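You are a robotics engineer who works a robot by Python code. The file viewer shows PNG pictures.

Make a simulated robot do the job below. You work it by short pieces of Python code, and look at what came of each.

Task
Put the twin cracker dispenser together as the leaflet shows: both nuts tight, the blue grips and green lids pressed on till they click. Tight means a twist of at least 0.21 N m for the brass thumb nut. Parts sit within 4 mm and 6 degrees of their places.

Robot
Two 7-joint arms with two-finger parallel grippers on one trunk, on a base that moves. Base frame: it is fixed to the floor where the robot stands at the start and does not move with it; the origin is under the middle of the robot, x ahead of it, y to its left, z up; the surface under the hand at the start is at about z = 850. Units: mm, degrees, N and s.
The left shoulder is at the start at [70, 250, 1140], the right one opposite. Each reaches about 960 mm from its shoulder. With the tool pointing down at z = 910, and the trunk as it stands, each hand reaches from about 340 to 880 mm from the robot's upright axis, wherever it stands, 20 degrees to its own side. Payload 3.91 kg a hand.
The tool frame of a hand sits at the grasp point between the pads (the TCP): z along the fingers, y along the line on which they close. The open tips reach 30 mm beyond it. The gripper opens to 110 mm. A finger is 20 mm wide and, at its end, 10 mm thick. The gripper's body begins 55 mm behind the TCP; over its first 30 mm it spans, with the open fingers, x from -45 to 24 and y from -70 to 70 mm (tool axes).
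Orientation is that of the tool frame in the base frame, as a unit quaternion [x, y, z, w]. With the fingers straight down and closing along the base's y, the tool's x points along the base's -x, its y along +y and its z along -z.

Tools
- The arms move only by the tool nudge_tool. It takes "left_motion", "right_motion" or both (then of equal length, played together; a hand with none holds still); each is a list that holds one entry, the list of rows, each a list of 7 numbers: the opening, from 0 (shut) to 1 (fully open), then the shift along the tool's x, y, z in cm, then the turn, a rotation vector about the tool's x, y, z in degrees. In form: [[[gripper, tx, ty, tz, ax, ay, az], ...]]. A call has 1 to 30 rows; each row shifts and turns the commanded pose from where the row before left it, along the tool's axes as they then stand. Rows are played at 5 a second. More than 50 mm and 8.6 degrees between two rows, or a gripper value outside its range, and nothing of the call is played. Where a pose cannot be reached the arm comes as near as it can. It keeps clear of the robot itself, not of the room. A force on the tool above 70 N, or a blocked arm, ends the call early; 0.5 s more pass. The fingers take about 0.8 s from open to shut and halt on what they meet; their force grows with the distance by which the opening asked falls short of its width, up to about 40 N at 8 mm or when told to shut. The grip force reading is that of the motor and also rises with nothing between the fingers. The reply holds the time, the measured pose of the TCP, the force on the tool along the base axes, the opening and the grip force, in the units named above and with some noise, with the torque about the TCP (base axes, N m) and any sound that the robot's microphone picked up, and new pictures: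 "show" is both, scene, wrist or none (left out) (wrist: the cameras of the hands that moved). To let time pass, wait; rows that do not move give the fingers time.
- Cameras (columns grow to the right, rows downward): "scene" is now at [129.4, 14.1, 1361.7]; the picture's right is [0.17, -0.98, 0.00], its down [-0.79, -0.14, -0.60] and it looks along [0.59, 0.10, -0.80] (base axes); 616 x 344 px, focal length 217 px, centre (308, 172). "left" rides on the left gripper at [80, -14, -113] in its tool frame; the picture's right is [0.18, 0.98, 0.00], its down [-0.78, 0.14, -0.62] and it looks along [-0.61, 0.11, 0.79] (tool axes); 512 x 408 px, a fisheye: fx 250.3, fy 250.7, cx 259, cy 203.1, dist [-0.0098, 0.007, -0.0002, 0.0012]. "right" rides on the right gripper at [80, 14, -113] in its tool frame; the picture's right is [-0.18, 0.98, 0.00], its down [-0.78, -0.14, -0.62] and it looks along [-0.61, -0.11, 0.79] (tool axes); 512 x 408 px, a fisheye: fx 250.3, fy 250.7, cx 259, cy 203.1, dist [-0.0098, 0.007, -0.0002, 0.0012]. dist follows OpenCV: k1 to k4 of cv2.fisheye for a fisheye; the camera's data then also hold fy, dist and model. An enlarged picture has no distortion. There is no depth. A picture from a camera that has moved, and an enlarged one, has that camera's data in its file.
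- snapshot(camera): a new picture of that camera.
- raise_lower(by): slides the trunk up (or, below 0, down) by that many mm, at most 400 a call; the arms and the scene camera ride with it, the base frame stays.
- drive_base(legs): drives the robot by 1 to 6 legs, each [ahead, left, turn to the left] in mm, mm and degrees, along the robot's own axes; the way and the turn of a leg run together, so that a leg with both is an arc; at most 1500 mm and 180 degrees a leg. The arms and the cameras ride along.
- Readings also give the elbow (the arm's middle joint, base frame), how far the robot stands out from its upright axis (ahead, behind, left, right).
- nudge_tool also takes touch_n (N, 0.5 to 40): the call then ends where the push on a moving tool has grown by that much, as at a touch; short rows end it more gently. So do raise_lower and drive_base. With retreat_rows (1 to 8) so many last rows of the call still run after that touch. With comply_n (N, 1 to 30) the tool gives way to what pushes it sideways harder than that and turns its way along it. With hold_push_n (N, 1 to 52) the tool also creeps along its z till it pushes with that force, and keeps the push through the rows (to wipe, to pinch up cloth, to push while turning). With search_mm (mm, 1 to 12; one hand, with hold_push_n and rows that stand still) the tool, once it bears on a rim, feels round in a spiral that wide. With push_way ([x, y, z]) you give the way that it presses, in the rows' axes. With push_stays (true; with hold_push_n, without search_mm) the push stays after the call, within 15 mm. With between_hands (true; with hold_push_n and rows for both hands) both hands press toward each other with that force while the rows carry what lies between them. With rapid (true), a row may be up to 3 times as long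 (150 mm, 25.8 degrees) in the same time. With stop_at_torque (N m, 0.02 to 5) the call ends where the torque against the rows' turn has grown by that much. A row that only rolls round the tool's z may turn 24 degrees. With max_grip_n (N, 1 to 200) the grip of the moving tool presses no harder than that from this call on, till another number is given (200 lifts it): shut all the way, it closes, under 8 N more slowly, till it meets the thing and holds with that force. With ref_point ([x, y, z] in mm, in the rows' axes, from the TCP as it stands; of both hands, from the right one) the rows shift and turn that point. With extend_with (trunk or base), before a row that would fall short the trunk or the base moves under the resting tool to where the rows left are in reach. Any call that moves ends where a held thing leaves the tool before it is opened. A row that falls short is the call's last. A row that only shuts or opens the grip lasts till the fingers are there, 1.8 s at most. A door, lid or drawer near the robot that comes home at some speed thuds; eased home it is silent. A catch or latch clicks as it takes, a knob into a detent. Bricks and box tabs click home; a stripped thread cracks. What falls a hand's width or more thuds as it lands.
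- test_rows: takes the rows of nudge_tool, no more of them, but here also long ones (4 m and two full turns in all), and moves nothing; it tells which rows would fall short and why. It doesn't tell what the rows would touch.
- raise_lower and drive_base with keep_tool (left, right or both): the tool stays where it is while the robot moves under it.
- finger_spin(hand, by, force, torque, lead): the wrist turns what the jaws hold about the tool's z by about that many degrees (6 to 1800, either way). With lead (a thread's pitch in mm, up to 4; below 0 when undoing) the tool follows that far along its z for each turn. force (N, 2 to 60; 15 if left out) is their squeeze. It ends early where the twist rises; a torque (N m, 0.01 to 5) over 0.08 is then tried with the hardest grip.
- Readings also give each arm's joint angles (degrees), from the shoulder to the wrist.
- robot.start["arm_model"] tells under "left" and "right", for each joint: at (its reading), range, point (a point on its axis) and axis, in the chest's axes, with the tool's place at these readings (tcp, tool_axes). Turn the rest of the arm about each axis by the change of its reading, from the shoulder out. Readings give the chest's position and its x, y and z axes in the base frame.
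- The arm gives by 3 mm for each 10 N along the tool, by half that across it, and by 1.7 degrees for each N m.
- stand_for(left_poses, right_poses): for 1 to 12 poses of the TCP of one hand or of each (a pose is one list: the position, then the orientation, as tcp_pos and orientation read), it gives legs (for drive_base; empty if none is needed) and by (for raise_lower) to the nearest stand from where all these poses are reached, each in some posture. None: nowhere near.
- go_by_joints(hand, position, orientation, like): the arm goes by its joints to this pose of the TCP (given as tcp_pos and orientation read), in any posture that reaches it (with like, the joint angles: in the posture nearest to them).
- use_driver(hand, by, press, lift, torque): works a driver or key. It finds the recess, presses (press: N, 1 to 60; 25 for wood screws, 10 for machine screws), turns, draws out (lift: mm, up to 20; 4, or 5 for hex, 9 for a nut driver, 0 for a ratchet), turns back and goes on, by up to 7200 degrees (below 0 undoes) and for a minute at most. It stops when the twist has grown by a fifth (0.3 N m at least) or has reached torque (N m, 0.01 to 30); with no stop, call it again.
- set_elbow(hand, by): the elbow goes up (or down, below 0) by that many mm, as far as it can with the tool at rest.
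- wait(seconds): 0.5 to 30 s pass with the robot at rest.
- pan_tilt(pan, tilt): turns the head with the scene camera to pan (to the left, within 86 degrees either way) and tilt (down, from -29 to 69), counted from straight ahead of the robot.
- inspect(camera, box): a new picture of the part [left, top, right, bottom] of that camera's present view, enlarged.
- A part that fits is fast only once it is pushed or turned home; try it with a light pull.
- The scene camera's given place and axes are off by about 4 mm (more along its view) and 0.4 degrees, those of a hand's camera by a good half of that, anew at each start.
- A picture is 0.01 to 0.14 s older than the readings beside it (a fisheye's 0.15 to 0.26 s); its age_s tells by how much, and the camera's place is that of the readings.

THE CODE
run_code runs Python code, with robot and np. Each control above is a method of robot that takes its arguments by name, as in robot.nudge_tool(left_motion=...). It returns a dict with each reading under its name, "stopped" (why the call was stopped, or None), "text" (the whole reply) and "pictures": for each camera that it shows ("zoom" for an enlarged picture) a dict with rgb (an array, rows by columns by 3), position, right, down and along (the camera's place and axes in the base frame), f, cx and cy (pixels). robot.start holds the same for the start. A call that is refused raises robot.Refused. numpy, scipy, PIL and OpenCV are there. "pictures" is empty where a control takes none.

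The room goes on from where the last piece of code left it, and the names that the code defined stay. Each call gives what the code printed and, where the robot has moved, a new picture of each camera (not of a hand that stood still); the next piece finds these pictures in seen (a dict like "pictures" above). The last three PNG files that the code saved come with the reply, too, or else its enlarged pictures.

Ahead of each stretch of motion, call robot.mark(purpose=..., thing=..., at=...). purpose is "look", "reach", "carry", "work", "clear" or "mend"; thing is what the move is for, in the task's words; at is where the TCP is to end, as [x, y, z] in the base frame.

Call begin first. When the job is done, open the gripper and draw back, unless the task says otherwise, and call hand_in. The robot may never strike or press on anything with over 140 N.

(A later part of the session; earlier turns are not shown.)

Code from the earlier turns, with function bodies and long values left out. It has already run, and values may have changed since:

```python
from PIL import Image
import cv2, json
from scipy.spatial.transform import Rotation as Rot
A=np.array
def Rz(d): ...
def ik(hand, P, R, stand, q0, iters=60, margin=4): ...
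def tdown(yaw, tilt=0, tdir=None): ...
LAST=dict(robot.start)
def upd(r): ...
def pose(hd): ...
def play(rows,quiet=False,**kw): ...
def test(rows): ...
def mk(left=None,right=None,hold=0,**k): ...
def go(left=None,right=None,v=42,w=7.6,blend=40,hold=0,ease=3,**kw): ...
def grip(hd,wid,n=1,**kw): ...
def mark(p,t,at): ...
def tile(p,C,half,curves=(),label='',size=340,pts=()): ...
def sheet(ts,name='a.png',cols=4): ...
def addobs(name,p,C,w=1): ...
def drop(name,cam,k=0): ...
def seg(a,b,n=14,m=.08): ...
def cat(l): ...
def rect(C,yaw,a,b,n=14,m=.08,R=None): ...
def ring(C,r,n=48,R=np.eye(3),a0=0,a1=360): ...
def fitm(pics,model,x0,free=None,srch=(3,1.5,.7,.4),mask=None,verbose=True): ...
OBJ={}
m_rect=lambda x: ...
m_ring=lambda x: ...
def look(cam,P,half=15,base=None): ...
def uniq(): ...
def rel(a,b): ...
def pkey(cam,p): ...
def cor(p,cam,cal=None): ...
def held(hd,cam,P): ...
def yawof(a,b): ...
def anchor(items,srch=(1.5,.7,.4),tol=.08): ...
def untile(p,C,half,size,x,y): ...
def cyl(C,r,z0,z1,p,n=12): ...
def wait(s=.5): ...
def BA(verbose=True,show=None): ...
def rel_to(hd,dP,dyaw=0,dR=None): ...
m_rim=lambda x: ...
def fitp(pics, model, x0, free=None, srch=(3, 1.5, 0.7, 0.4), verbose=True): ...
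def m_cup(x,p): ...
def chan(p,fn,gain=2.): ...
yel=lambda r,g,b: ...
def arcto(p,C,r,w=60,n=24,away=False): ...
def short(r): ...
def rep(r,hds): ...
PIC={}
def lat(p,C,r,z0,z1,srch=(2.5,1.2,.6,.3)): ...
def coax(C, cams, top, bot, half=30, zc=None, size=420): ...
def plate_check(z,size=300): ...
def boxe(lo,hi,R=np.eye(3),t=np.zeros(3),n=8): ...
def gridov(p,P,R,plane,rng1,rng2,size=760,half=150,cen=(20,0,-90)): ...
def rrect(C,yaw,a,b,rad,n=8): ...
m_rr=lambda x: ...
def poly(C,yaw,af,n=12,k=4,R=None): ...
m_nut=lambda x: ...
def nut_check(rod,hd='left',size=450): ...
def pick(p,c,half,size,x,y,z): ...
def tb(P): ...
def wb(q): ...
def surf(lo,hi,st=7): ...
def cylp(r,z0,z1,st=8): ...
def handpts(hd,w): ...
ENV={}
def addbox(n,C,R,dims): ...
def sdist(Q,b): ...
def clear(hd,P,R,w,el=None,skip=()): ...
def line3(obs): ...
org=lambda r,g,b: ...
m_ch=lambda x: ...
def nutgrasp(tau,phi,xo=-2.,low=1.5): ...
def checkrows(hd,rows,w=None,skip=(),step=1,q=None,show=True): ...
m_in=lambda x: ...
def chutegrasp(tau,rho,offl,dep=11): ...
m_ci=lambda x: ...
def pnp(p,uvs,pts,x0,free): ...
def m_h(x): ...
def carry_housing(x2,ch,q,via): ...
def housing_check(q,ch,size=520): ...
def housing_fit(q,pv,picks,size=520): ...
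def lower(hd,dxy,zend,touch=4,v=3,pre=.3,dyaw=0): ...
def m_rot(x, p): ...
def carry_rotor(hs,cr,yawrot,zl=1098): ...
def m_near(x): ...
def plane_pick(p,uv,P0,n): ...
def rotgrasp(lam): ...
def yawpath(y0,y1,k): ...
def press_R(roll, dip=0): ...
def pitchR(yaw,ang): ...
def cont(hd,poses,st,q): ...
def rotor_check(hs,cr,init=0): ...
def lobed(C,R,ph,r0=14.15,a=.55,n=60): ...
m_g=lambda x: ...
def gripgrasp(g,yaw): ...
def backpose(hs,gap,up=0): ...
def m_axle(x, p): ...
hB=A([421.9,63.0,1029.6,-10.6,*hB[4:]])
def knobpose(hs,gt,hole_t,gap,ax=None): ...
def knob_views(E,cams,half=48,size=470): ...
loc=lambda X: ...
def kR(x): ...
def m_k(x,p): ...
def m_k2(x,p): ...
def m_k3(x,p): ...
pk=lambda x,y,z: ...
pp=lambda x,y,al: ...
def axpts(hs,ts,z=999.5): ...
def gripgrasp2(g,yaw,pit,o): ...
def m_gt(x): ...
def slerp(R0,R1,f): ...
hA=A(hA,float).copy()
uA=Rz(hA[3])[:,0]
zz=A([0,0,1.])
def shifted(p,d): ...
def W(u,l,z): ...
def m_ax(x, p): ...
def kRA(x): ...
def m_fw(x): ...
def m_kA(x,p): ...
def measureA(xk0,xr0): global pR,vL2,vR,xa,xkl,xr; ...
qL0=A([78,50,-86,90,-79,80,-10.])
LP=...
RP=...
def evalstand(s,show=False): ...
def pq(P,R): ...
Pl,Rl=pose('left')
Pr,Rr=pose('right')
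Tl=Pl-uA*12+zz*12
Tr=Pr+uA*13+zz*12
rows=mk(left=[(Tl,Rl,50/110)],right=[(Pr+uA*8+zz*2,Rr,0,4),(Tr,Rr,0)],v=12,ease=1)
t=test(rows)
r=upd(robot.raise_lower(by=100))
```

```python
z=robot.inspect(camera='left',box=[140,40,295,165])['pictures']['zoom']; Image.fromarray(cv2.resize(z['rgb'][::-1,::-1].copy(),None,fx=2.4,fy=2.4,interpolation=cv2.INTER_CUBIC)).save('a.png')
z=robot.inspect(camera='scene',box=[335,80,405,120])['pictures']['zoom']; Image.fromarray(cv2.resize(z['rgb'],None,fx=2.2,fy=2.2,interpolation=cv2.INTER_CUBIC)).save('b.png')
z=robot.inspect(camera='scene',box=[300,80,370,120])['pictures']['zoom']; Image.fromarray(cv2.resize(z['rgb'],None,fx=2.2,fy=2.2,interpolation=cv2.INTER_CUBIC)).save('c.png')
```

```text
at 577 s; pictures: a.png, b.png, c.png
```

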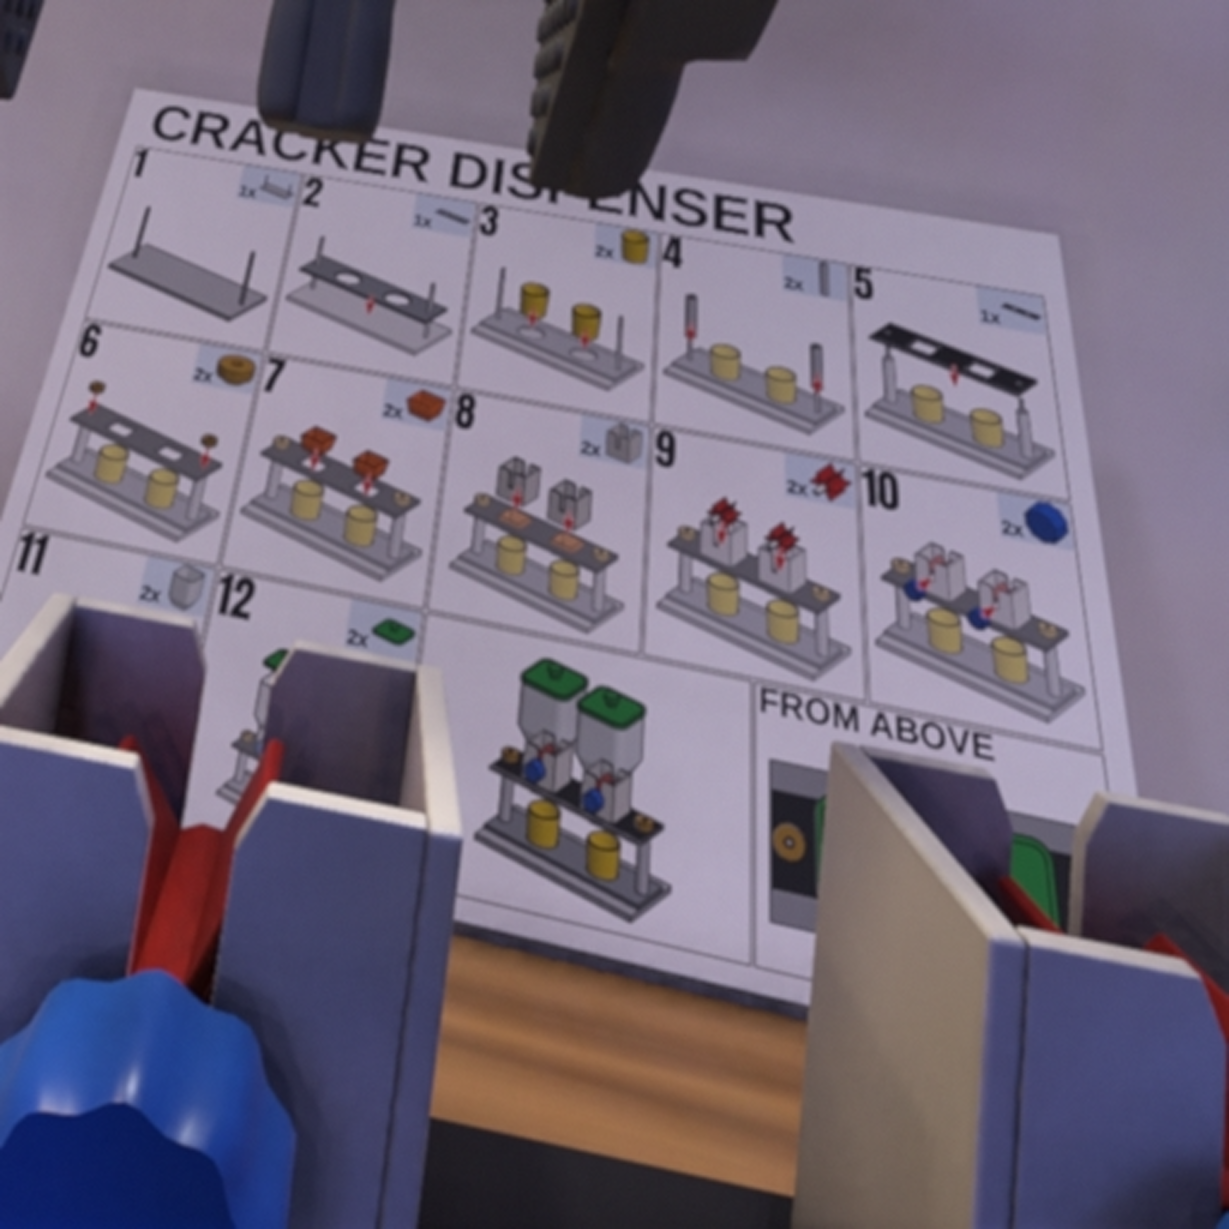

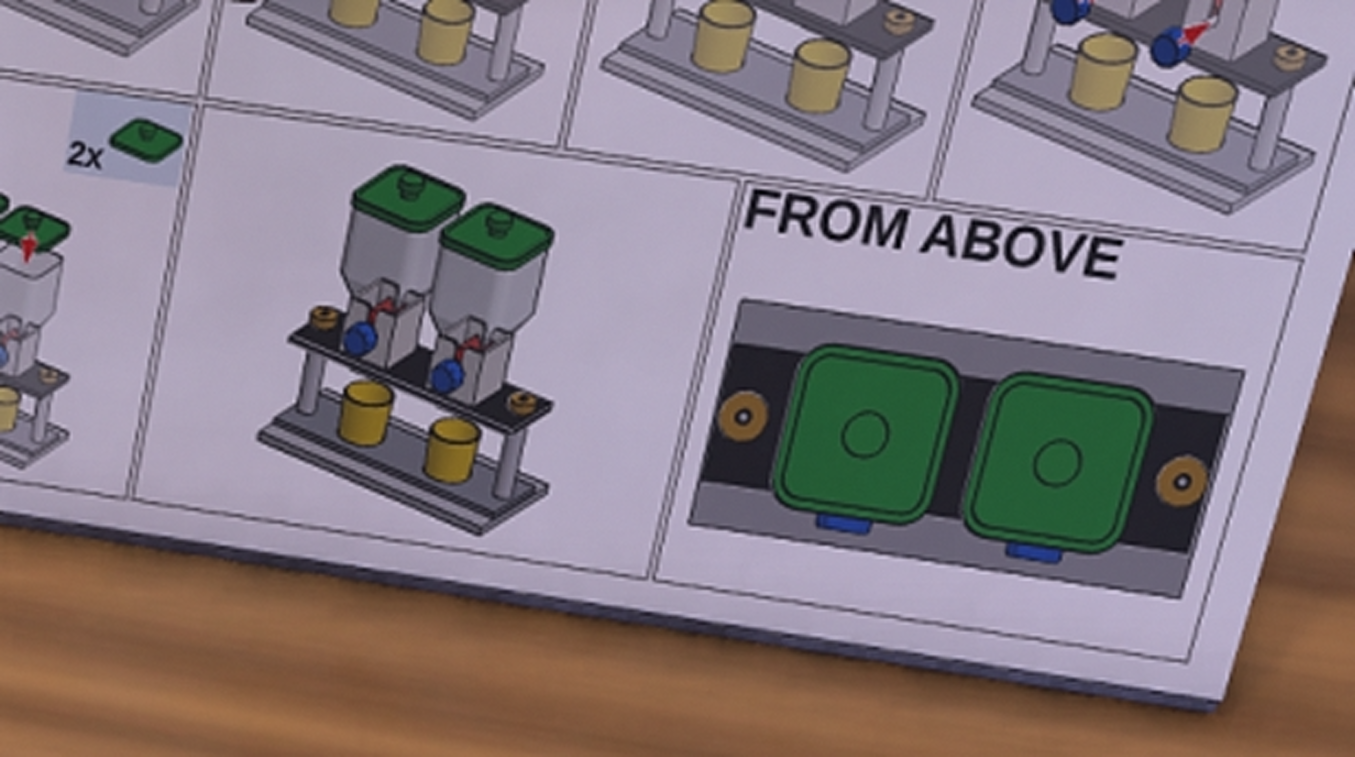

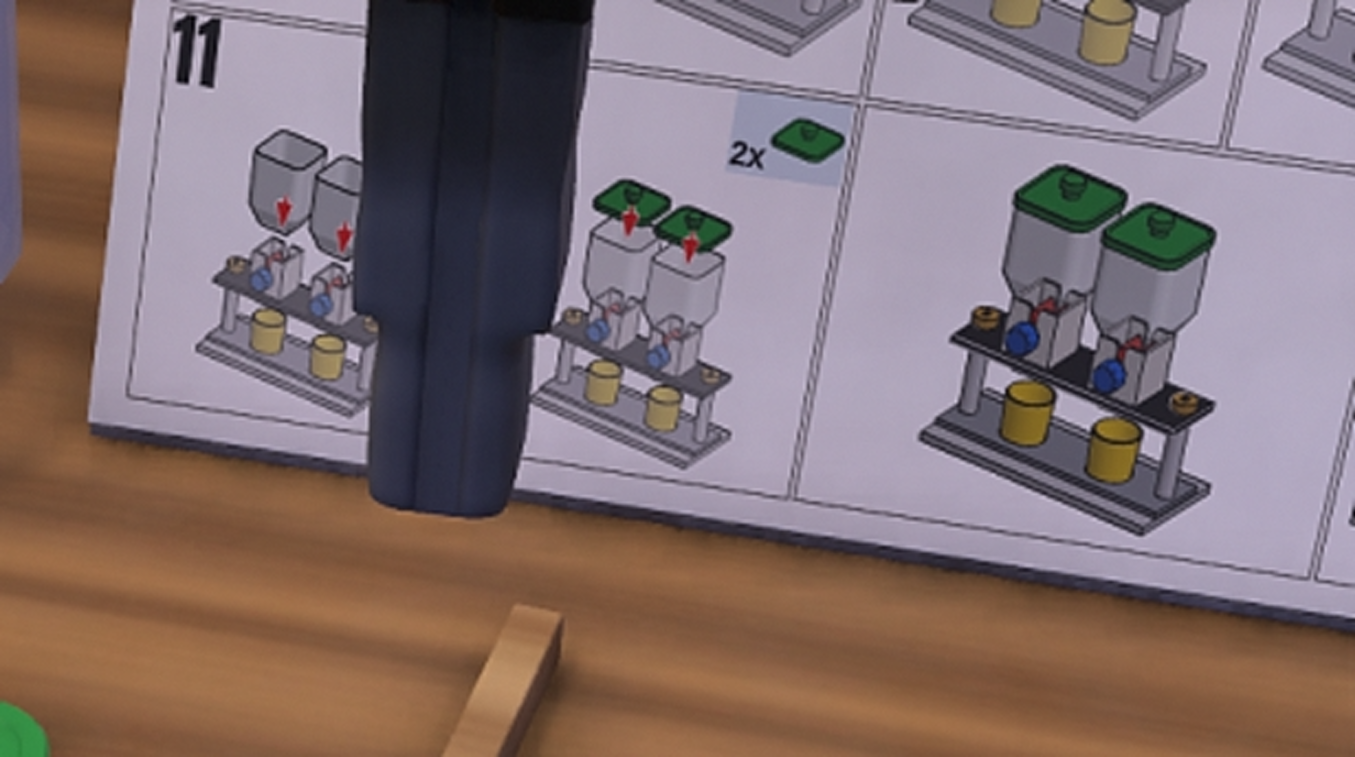

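```python
z=robot.inspect(camera='scene',box=[368,93,402,114])['pictures']['zoom']; print(z['rgb'].shape); Image.fromarray(cv2.resize(z['rgb'],None,fx=2.4,fy=2.4,interpolation=cv2.INTER_CUBIC)).save('a.png'); ZL=z
print(OBJ.keys()); print({k:OBJ[k] for k in OBJ if 'lid' in k or 'base' in k})
lR=A([548.5,-212.9,860]); lL=A([700,281,860.])
v1=look('scene',lR,75); v2=look('right',lL,75); v3=look('right',lR,75); v4=look('right',A([581,329,950.]),80)
sheet([tile(v1,lR,70,[],'lidR scene',640),tile(v3,lR,70,[],'lidR right',640),tile(v2,lL,70,[],'lidL right',640),tile(v4,A([581,329,950.]),75,[m_rr(OBJ['hopN'])[0]],'hopN',640)],'b.png',cols=2)
```

```text
(344, 616, 3)
dict_keys(['cupN', 'cupF', 'cA', 'cB', 'hopN', 'hopF', 'chuteN', 'chuteF', 'qA', 'qB', 'housF', 'housN', 'chA', 'chB', 'hA', 'hB'])
{}
at 577 s; pictures: a.png, b.png
```

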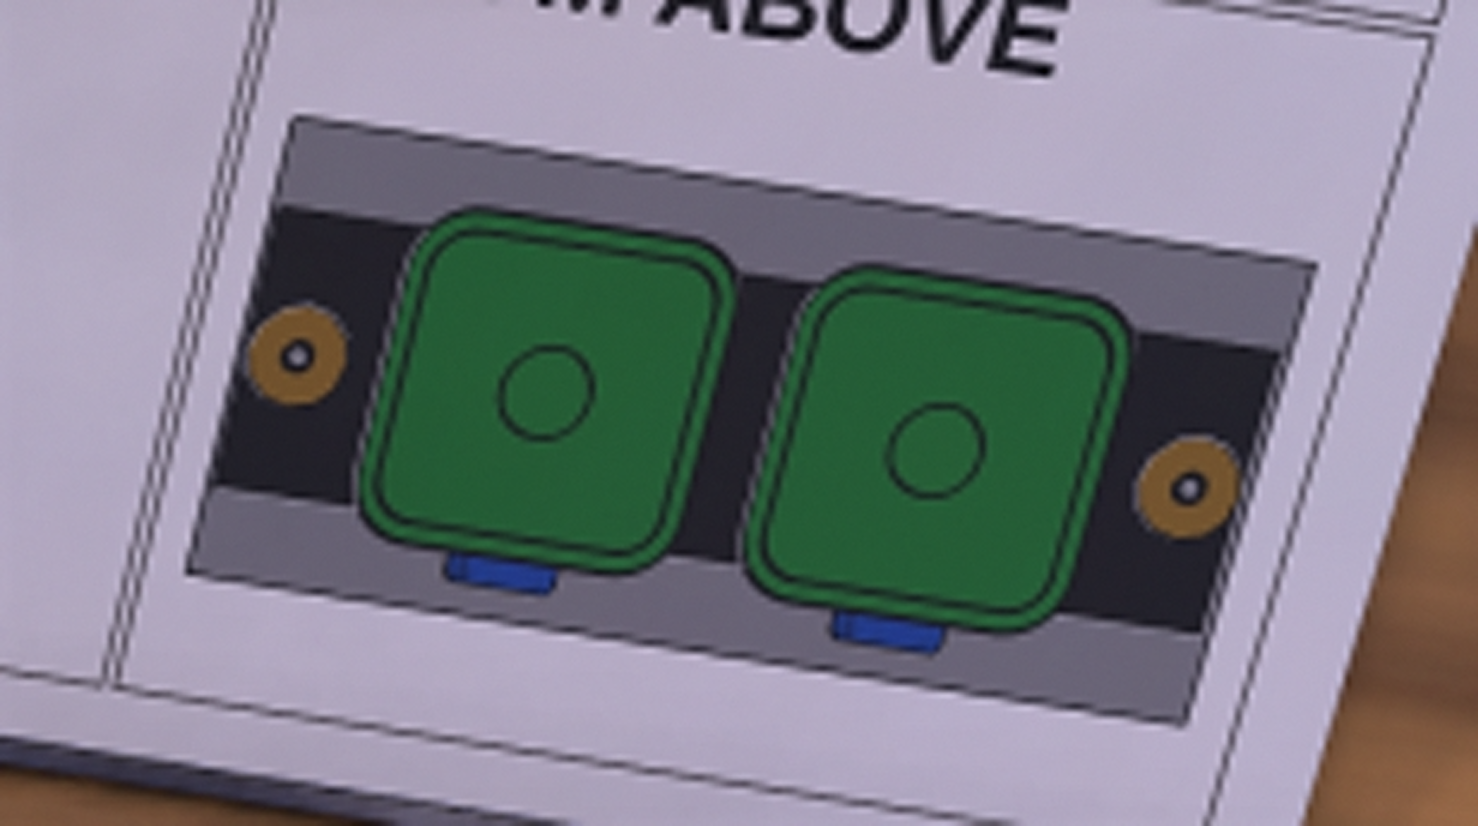

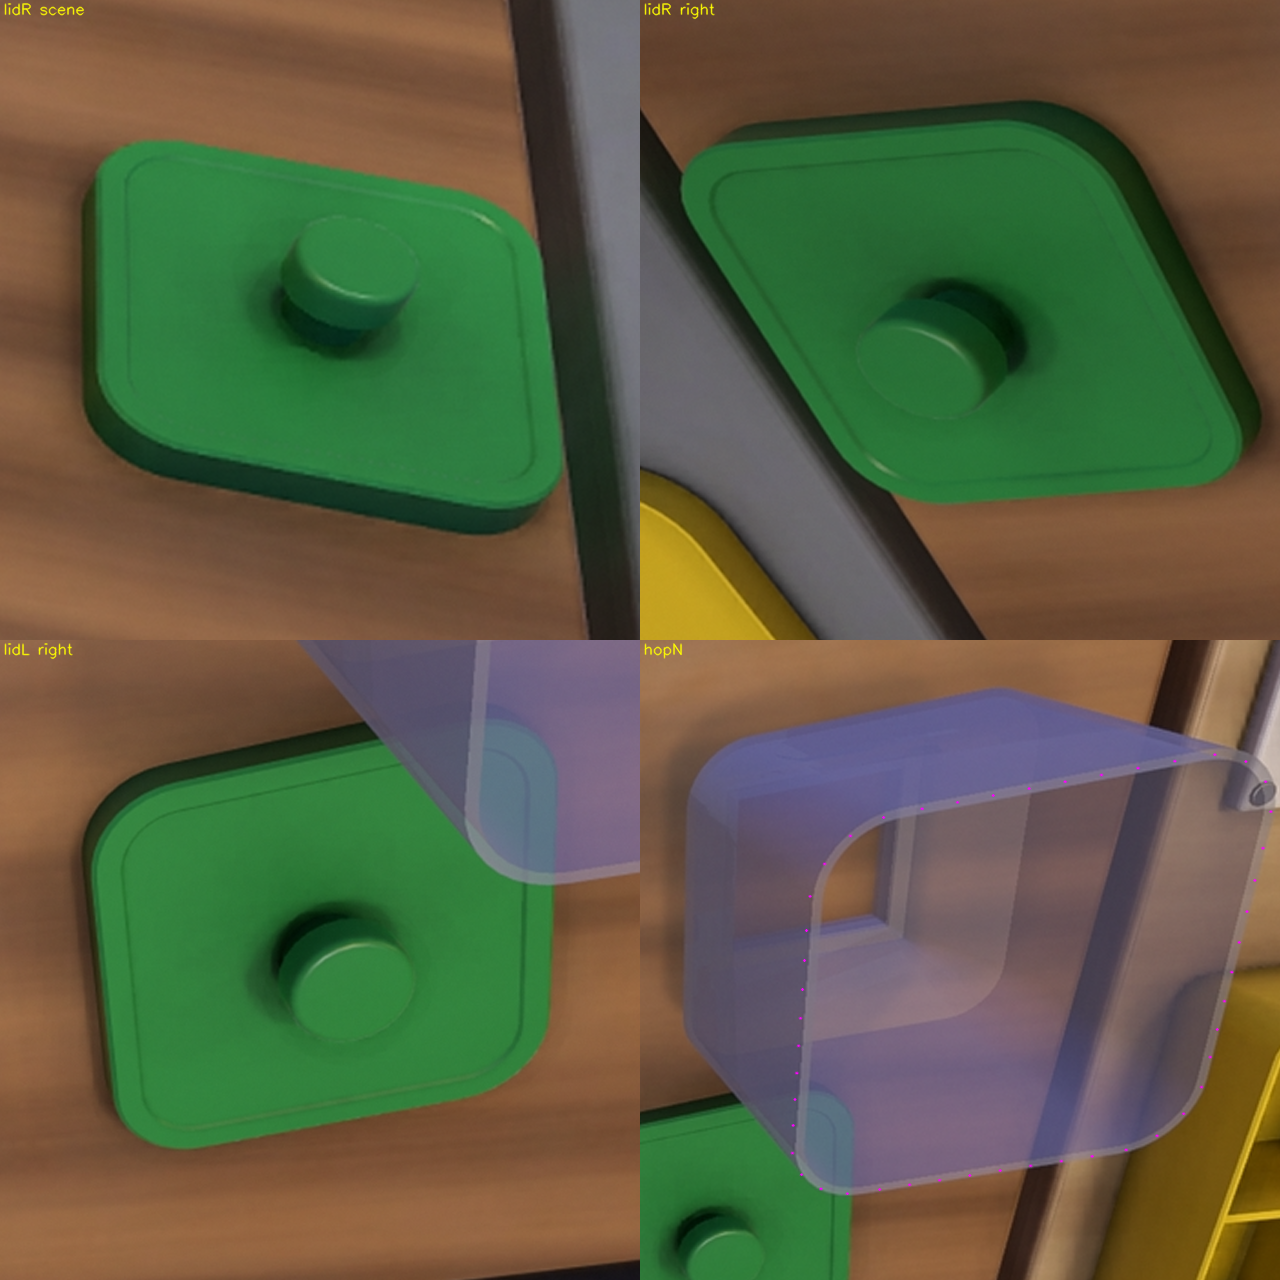

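```python
def m_rim(x):  # outer and inner edge of the hopper's rim
    return cat([rrect(x[:3],x[3],x[4],x[5],x[6]),rrect(x[:3],x[3],x[4]-2*x[7],x[5]-2*x[7],x[6]-x[7])])
xN=fitm([v4],m_rim,[580.5,329,974,-10,90.5,90.5,17,2.2],free=[0,1,3,4,5,6,7],srch=(1.6,1,.6,.4))
def m_lid(x):  # top outer edge and the groove
    return cat([rrect(x[:3],x[3],x[4],x[5],x[6]),rrect(x[:3],x[3],x[4]-2*x[7],x[5]-2*x[7],x[6]-x[7])])
xlR=fitm([v1,v3],m_lid,[548.5,-212.9,862,-12,95,95,19,5.5],free=[0,1,2,3,4,5,6,7],srch=(4,2,1,.6))
xlL=fitm([v2],m_lid,[700,281,xlR[2],-5,95,95,19,5.5],free=[0,1,3,4,5,6,7],srch=(4,2,1,.6))
sheet([tile(v1,lR,65,[m_lid(xlR)[0]],'lidR scene',640),tile(v3,lR,65,[m_lid(xlR)[0]],'lidR right',640),tile(v2,lL,65,[m_lid(xlL)[0]],'lidL right',640),tile(v4,xN[:3],58,[m_rim(xN)[0]],'hopN',640)],'b.png',cols=2)
```

```text
fit [580.79 329.45 974.    -9.93  89.69  89.84  16.1    2.02] med err 0.01
fit [ 551.64 -216.7   854.76  -15.22   96.59   96.79   19.01    0.01] med err 0.05
fit [700.78 283.45 854.76  -6.92  96.61  96.79  19.34   0.  ] med err 0.01
at 577 s; pictures: b.png
```

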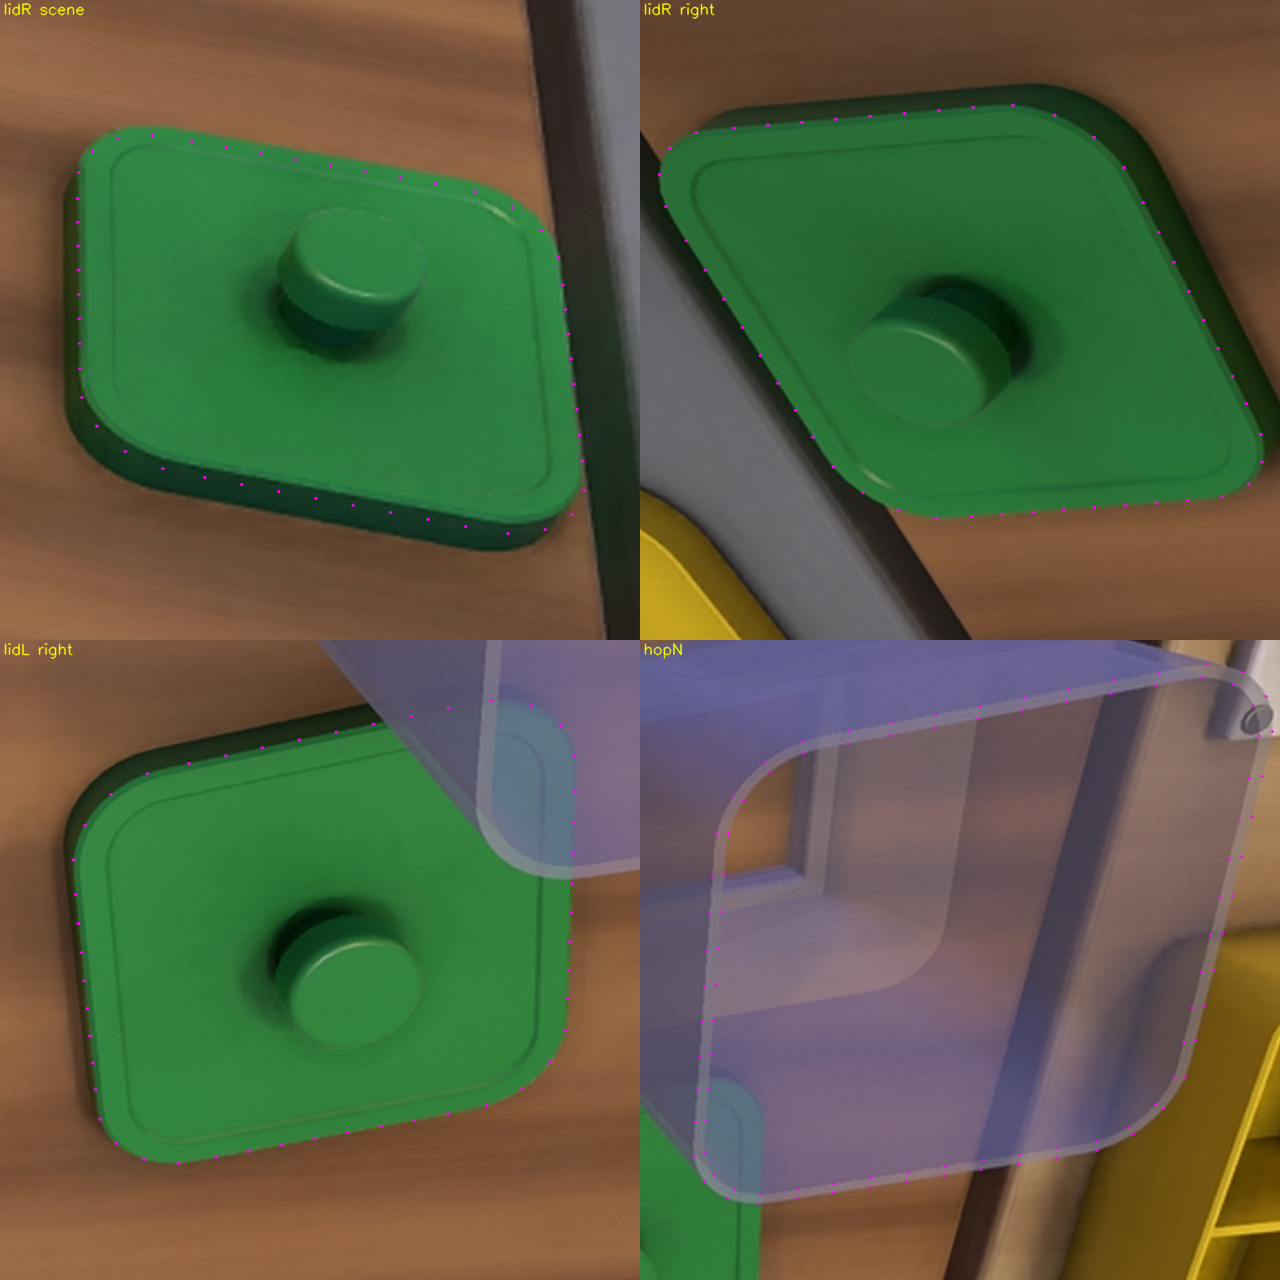

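```python
OBJ['hopN']=xN[:7].copy()
mark('reach','clear hopper',[581,329,960])
r=upd(robot.drive_base(legs=[[155,0,0]])); print(LAST['robot x, y, heading'],LAST['chest position']); rep(r,['left','right'])
```

```text
[26.9, 193.1, -10.6] [33.8, 194.0, 1237.3]
left t 578.7 [ 511.6  164.4 1120.1] yaw -11.37 lean(x,y) 62.00 -10.13 | w 50.3 gf 0.1 F [0.1, 0.1, 0.1] T [0.02, 0.01, 0.0] q [115, 18, -118, 140, -144, 96, -52]
right t 578.7 [ 646.4  137.8 1130.9] yaw -11.16 lean(x,y) -4.95 1.17 | w 0.0 gf 31.1 F [0.2, -0.4, -0.4] T [0.0, -0.02, -0.01] q [96, 6, -86, 73, -81, 98, -112]
at 579 s; pictures: scene, right, left
```

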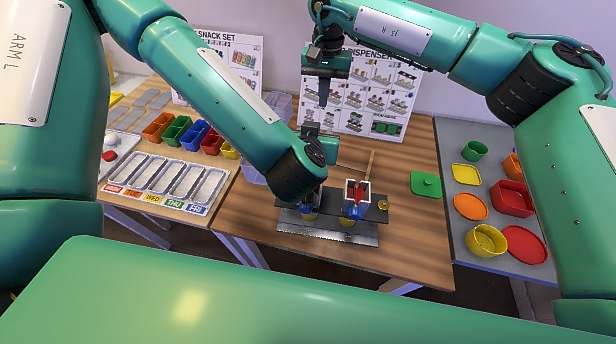

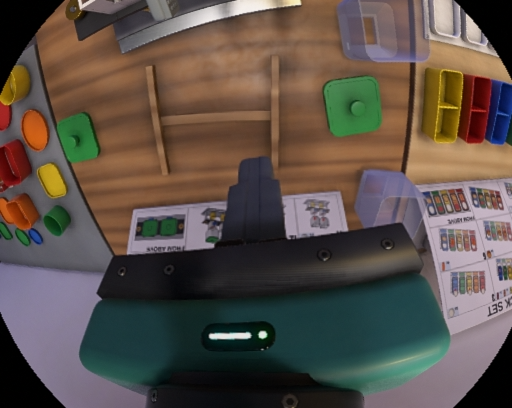

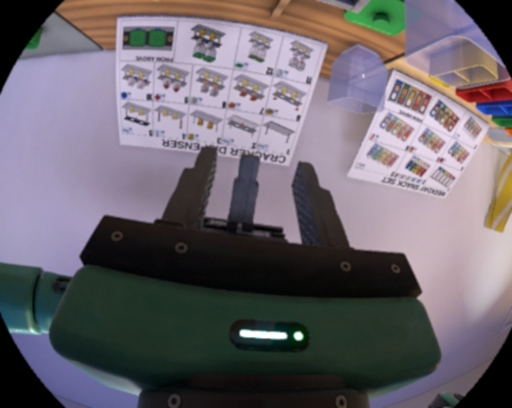

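```python
vF1=look('right',A([858,290,940.]),85); vF2=look('left',A([858,290,915.]),85); vLL=look('right',A([700,282,865.]),70); vN2=look('right',A([581,329,930.]),85)
PIC['hopF_r']=vF1; PIC['hopF_l']=vF2; PIC['lidL_r']=vLL
xN2=fitm([vN2],m_rim,xN,free=[0,1,3],srch=(3,1.6,1,.6,.4))
HN=A([xN[0],xN[1],1022.]); RN=tdown(xN[3]+90); HR=A([549,-213.5,955.]); RR=tdown(-15.2)
Pl,Rl=pose('left')
rows=mk(left=[(A([565,295,1095.]),slerp(Rl,RN,.8),1.,60),(HN,RN,1.)],right=[(A([575,-130,1060.]),RR,.4,80),(HR,RR,.4)])
o1=checkrows('left',rows['left']); o2=checkrows('right',rows['right']); t=test(rows); print(t,len(rows['left']))
sheet([tile(vF1,A([858,290,940.]),85,[m_rr(OBJ['hopF'])[0]],'r',600),tile(vF2,A([858,290,915.]),85,[m_rr(OBJ['hopF'])[0]],'l',600),tile(vN2,A([581,329,930.]),85,[m_rim(xN2)[0]],'r',600)])
```

```text
fit [579.86 328.31 974.    -9.77  89.69  89.84  16.1    2.02] med err 0.05
min clearance [(21.3, 16, ('finger', 'hopN'), 0.1), (27.3, 15, ('finger', 'hopN'), 0.0), (39.0, 14, ('finger', 'hopN'), 0.0), (57.0, 13, ('finger', 'hopN'), 0.0)] ik 0.3
min clearance [(32.0, 16, ('finger', 'lidRk'), 0.1), (38.7, 15, ('finger', 'lidRk'), 0.3), (50.7, 14, ('finger', 'lidRk'), 0.0), (69.4, 13, ('finger', 'lidRk'), 0.0)] ik 0.3
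every row is in reach 17
at 579 s; pictures: scene, a.png
```

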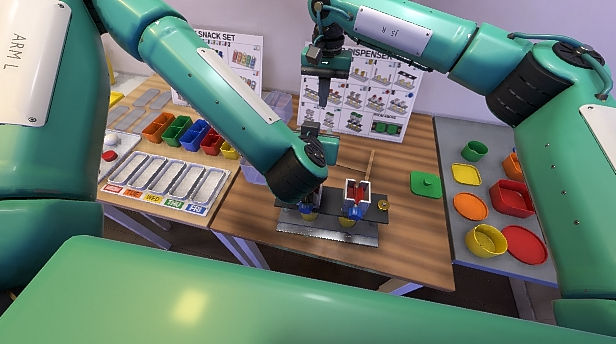

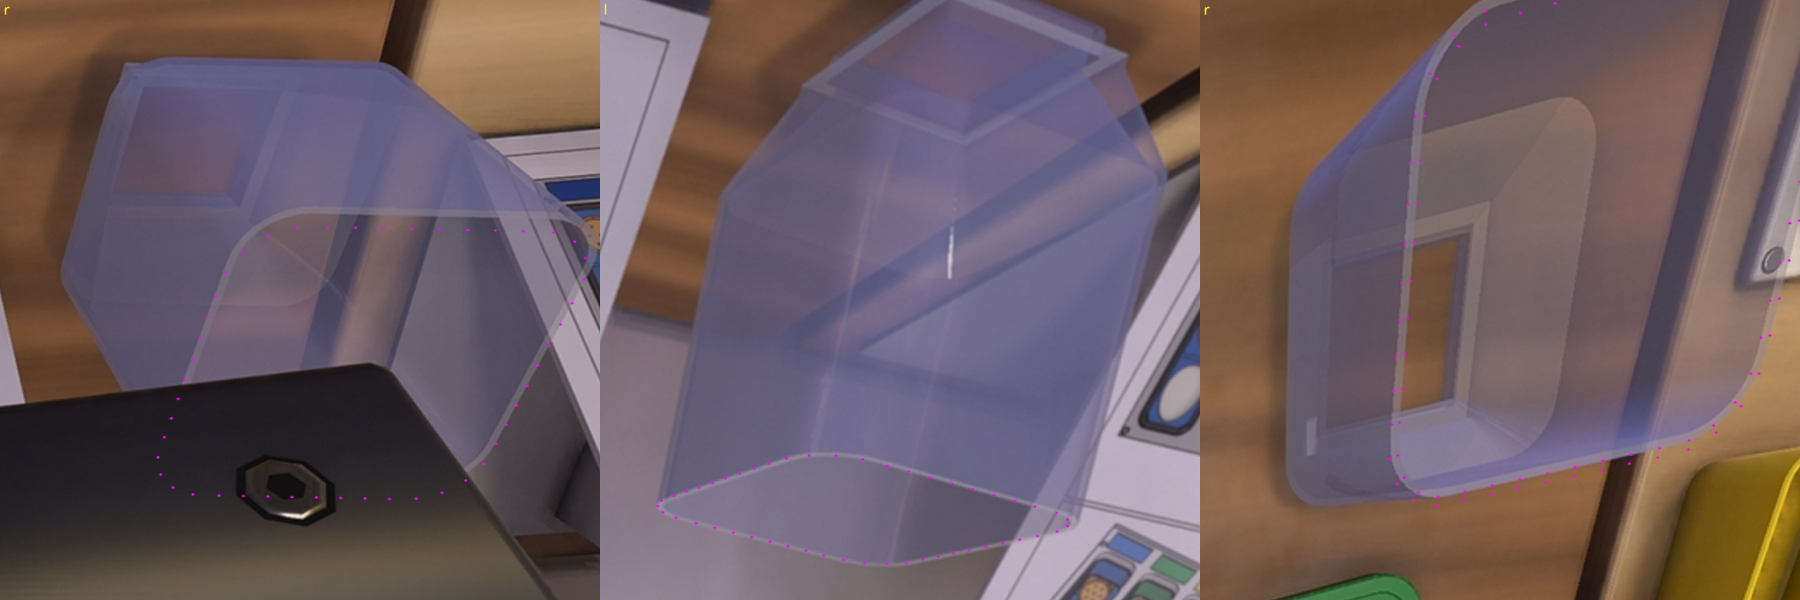

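```python
mark('reach','clear hopper',[xN[0],xN[1],955])
r=play(rows); r=wait(); rep(r,['left','right'])
vN=look('left',xN[:3],70); sN=look('scene',xN[:3]-zz*30,85)
xN3=fitm([vN],m_rim,xN,free=[0,1,2,3],srch=(4,2.5,1.2,.6,.4))
xN4=fitm([sN],m_rim,xN3,free=[0,1,3],srch=(2.5,1.2,.6,.4))
sheet([tile(vN,xN[:3],68,[m_rim(xN3)[0]],'left',800),tile(sN,xN[:3]-zz*30,85,[m_rim(xN4)[0]],'scene',800)])
```

```text
left t 583.2 [ 581.   328.8 1021.5] yaw 80.18 lean(x,y) -0.07 0.09 | w 110.4 gf 0.0 F [-0.5, -0.3, -0.2] T [-0.03, -0.01, 0.0] q [96, 52, -101, 116, -89, 83, -26]
right t 583.2 [ 550.4 -213.3  954.4] yaw -14.93 lean(x,y) 0.23 -0.03 | w 43.7 gf 0.1 F [-0.4, -0.2, 0.5] T [-0.02, -0.03, 0.03] q [83, 54, -94, 101, -96, 81, -128]
left t 583.7 [ 580.9  328.8 1021.6] yaw 80.02 lean(x,y) -0.07 0.09 | w 110.4 gf 0.1 F [-0.4, -0.5, -1.1] T [0.02, -0.02, 0.03] q [96, 52, -101, 116, -89, 83, -26]
right t 583.7 [ 550.3 -213.4  954.3] yaw -14.93 lean(x,y) 0.23 -0.03 | w 43.7 gf 0.0 F [-0.2, 0.2, 0.6] T [-0.04, -0.02, -0.01] q [83, 54, -94, 101, -96, 81, -128]
fit [579.92 327.65 974.91  -9.92  89.69  89.84  16.1    2.02] med err 0.01
fit [579.01 328.22 974.91  -9.98  89.69  89.84  16.1    2.02] med err 0.04
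at 584 s; pictures: scene, right, left, a.png
```

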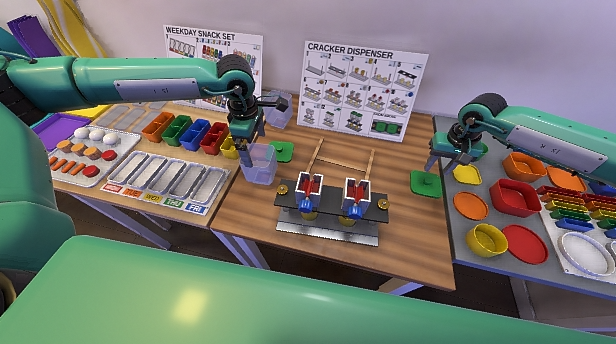

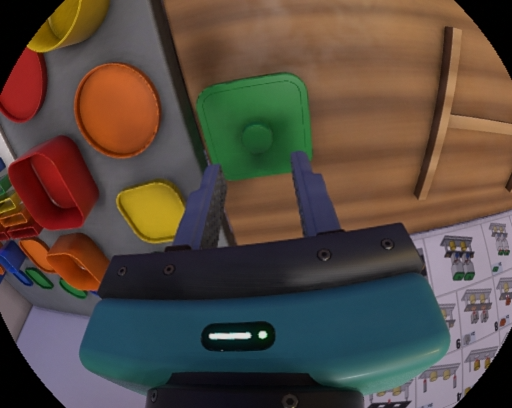

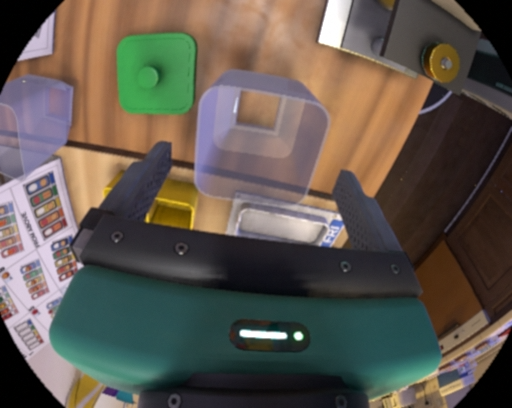

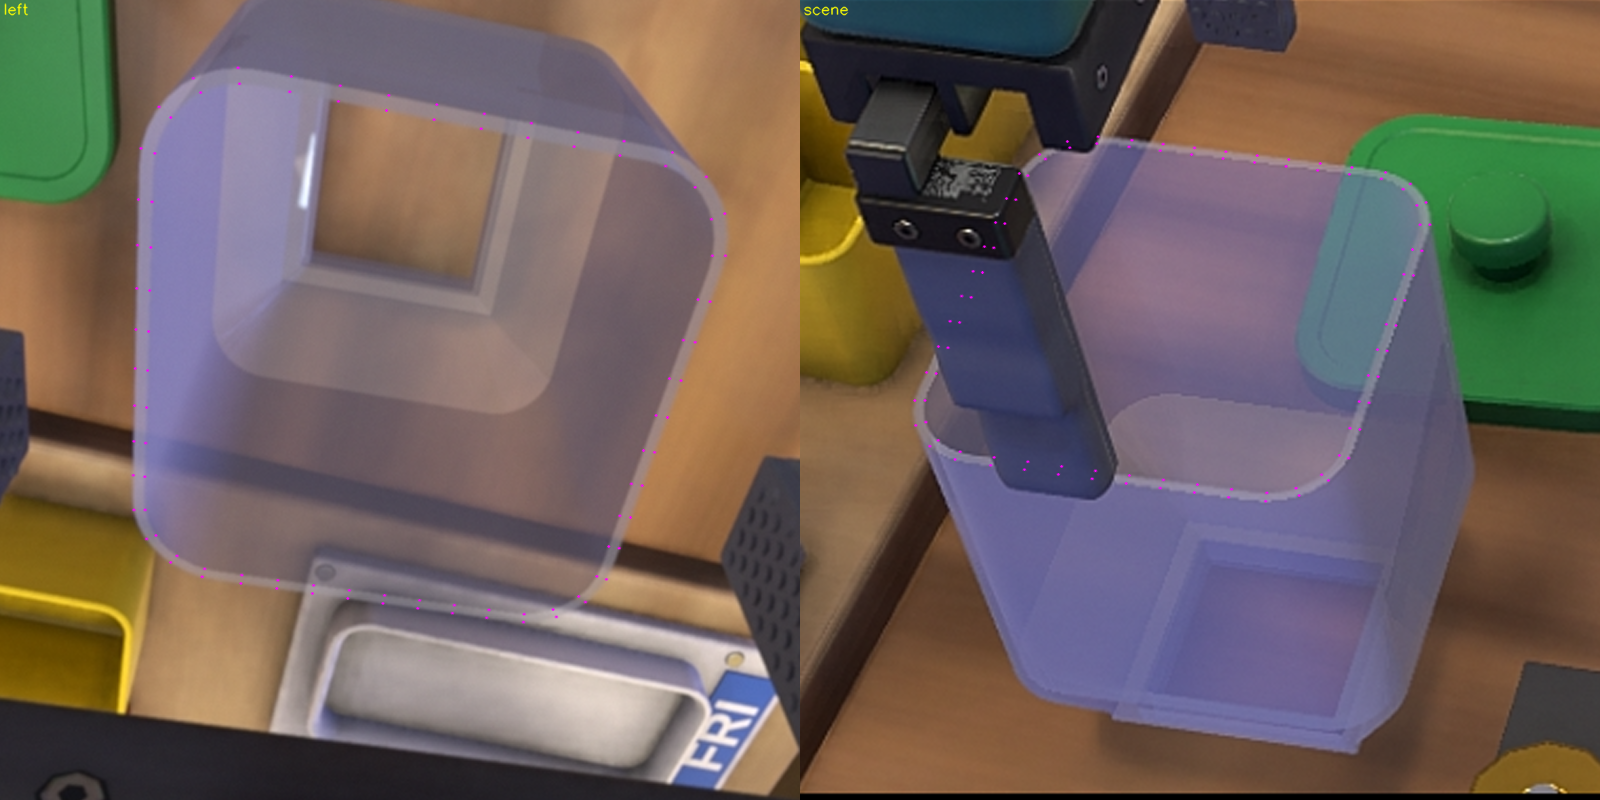

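```python
vB=look('left',A([xN3[0],xN3[1],856.]),45); sB=look('scene',A([xN3[0],xN3[1],856.]),48)
def sq(C,yaw,a): return rect(A(C,float),yaw,a,a)
Cb=A([xN3[0],xN3[1],856.]); Cs=A([xN4[0],xN4[1],856.])
sheet([tile(vB,Cb,42,[sq([xN3[0],xN3[1],852],xN3[3],44)[0],sq([xN3[0],xN3[1],861],xN3[3],55)[0]],'left',800),tile(sB,Cs,45,[sq([xN4[0],xN4[1],852],xN3[3],48)[0],sq([xN4[0],xN4[1],861],xN3[3],57)[0]],'scene',800)])
```

```text
at 584 s; pictures: a.png
```

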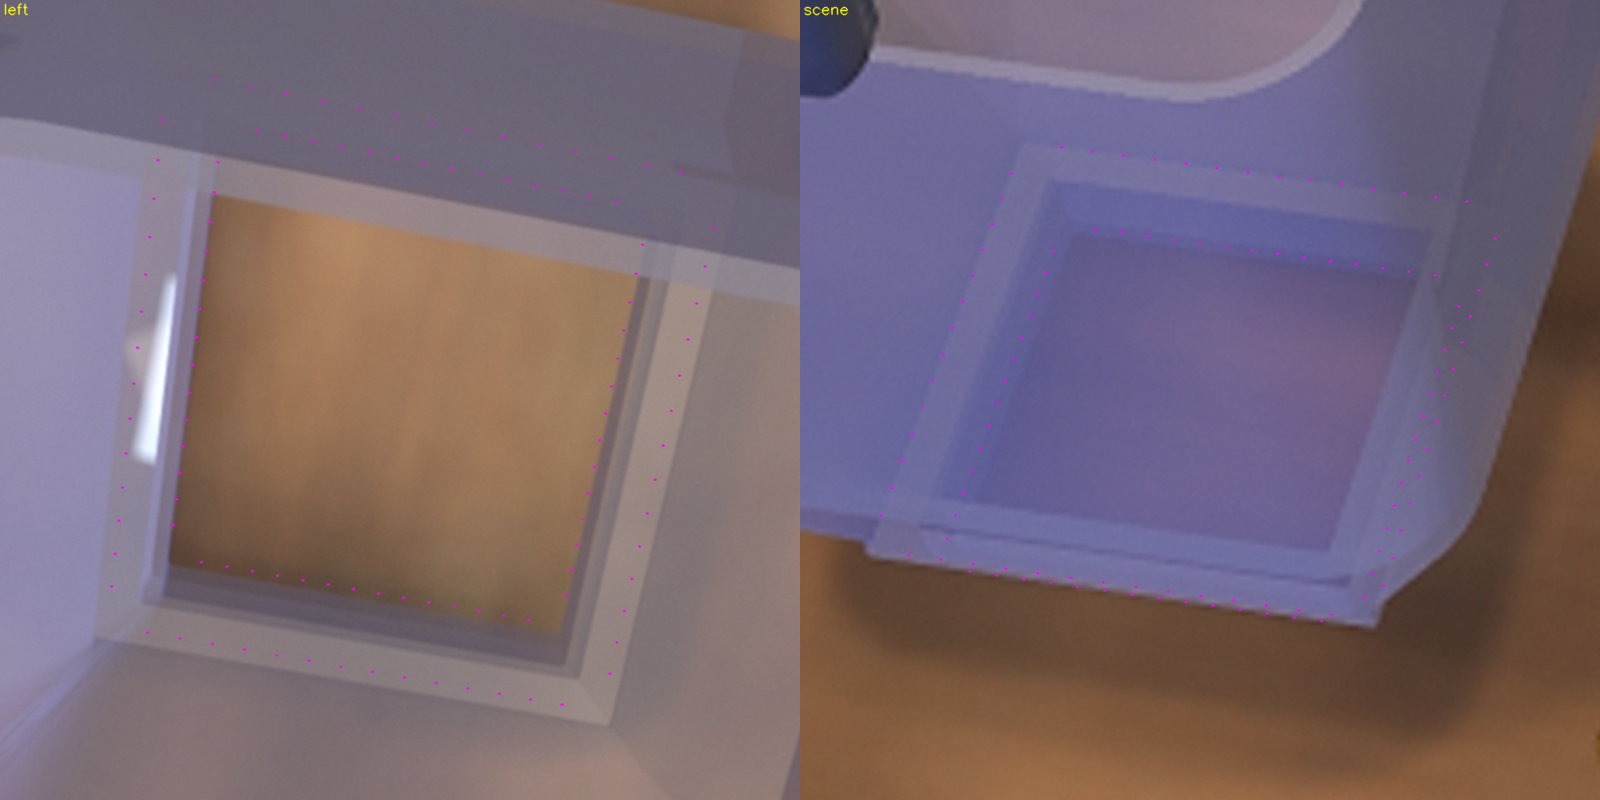

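```python
TN=A([xN3[0],xN3[1],958.]); RN=tdown(xN3[3]+90)
r=go(left=[(A([TN[0],TN[1],1008.]),RN,1.,5),(TN,RN,1.)],v=18,ease=2,quiet=True); r=wait(); rep(r,['left'])
vN=look('left',xN3[:3],75); xN5=fitm([vN],m_rim,xN3,free=[0,1,2,3],srch=(2.5,1.2,.6,.4)); P,R=pose('left'); print('rim in tool',R.T@(xN5[:3]-P))
sheet([tile(vN,xN[:3],72,[m_rim(xN5)[0]],'left',800)])
```

```text
left t 585.5 [580.1 328.2 958.7] yaw 80.02 lean(x,y) -0.07 0.09 | w 110.4 gf 0.1 F [-0.1, -0.3, -0.5] T [-0.03, 0.02, -0.03] q [90, 51, -104, 114, -96, 77, -25]
fit [579.42 327.79 974.47  -9.96  89.69  89.84  16.1    2.02] med err 0.02
rim in tool [  0.5    0.62 -15.77]
at 586 s; pictures: scene, left, a.png
```

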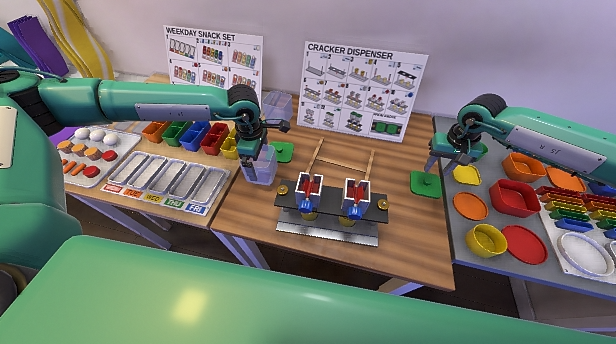

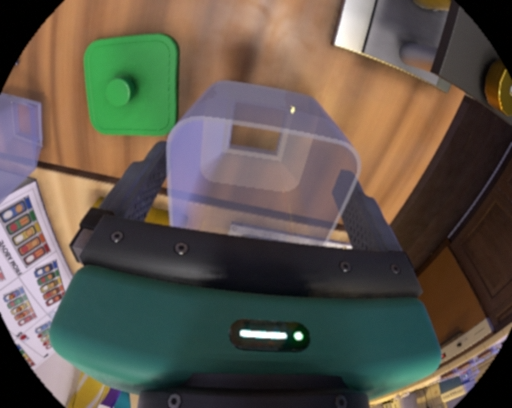

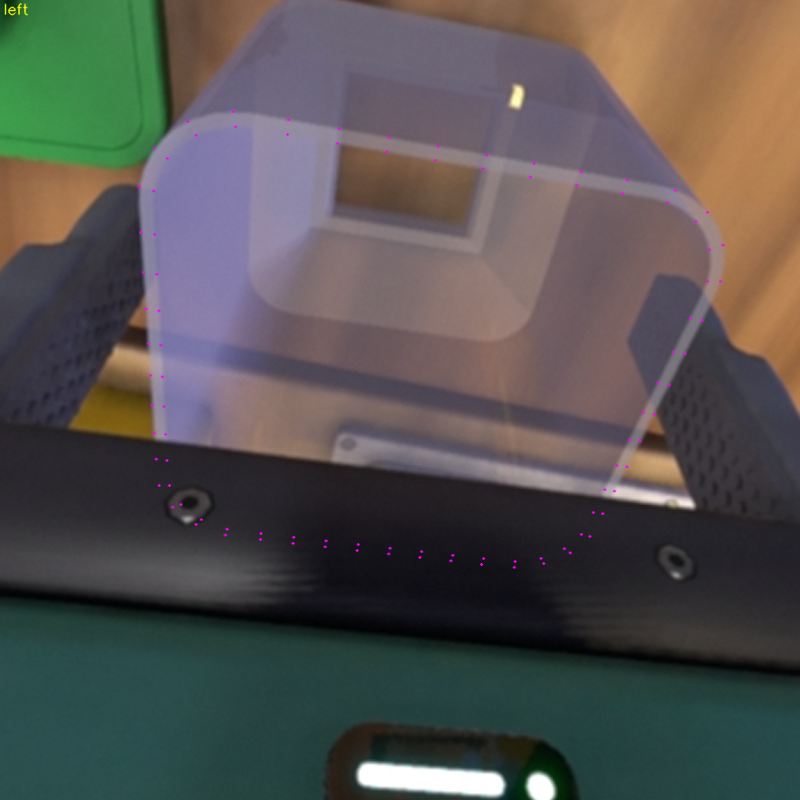

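```python
r=grip('left',0,1,max_grip_n=15); r=wait(); rep(r,['left'])
vN=look('left',xN3[:3],75); xN5=fitm([vN],m_rim,xN5,free=[0,1,2,3],srch=(1.5,.8,.4)); P,R=pose('left'); rimT=R.T@(xN5[:3]-P); print('rim in tool',rimT)
sA=look('scene',hA[:3],45); sBb=look('scene',hB[:3],45)
xsA=fitm([sA],m_h,hA,free=[0,1,3]); xsB=fitm([sBb],m_h,hB,free=[0,1,3])
sheet([tile(sA,hA[:3]-zz*10,50,[m_h(xsA)[0]],'A',700),tile(sBb,hB[:3]-zz*10,50,[m_h(xsB)[0]],'B',700)])
HH=122.6
def hop_target(hs,gap,rimT,dyaw=0):
    R=tdown(hs[3]+90+dyaw); return A([hs[0],hs[1],1029.6+gap+HH])-R@rimT,R
TB,RB_=hop_target(xsB,12,rimT); print(TB)
del ENV['hopN']
rows=mk(left=[(P+A([0,0,40.]),R,0,30),(A([545,290,1160.]),R,0,60),(TB+A([0,0,16]),RB_,0,20),(TB,RB_,0)],v=34)
t=test(rows); print(t,len(rows['left']))
Pq,Rq=P.copy(),R.copy(); cl=[]
for row in rows['left']:
    Pq=Pq+Rq@A(row[1:4])*10; Rq=Rq@Rot.from_rotvec(np.radians(row[4:])).as_matrix(); Q=np.vstack([surf([-45,-45,-16],[45,45,72],6),surf([-29,-29,72],[29,29,107],6)])@Rq.T+Pq
    cl.append(min((round(float(sdist(Q,b).min()),1),n) for n,b in ENV.items() if n!='table'))
print(cl)
```

```text
left t 587.7 [579.9 328.  958.8] yaw 80.02 lean(x,y) 0.15 -0.18 | w 90.0 gf 12.0 F [1.5, 0.6, 2.9] T [0.08, -0.06, -0.01] q [90, 51, -104, 114, -96, 77, -25]
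left t 588.2 [579.8 327.9 958.8] yaw 79.86 lean(x,y) 0.07 -0.09 | w 90.0 gf 12.2 F [1.2, -1.3, 3.4] T [-0.08, -0.03, 0.01] q [90, 51, -104, 114, -96, 77, -25]
fit [579.35 327.33 974.52  -9.96  89.69  89.84  16.1    2.02] med err 0.02
rim in tool [  0.66   0.32 -15.72]
fit [ 440.64  175.68 1029.6   -11.05   58.07   57.8     3.69    3.9 ] med err 0.01
fit [ 421.86   63.77 1029.6   -10.24   58.07   57.8     3.69    3.9 ] med err 0.02
[ 422.29   64.36 1148.48]
every row is in reach 16
[(41.4, 'lidL'), (46.1, 'disp'), (38.6, 'disp'), (28.4, 'disp'), (38.2, 'disp'), (41.2, 'disp'), (56.2, 'disp'), (41.5, 'hA'), (24.8, 'hA'), (25.4, 'hA'), (26.0, 'hA'), (26.6, 'hA'), (27.2, 'hB'), (27.6, 'hB'), (21.6, 'hB'), (12.0, 'hB')]
at 588 s; pictures: scene, left, a.png
```

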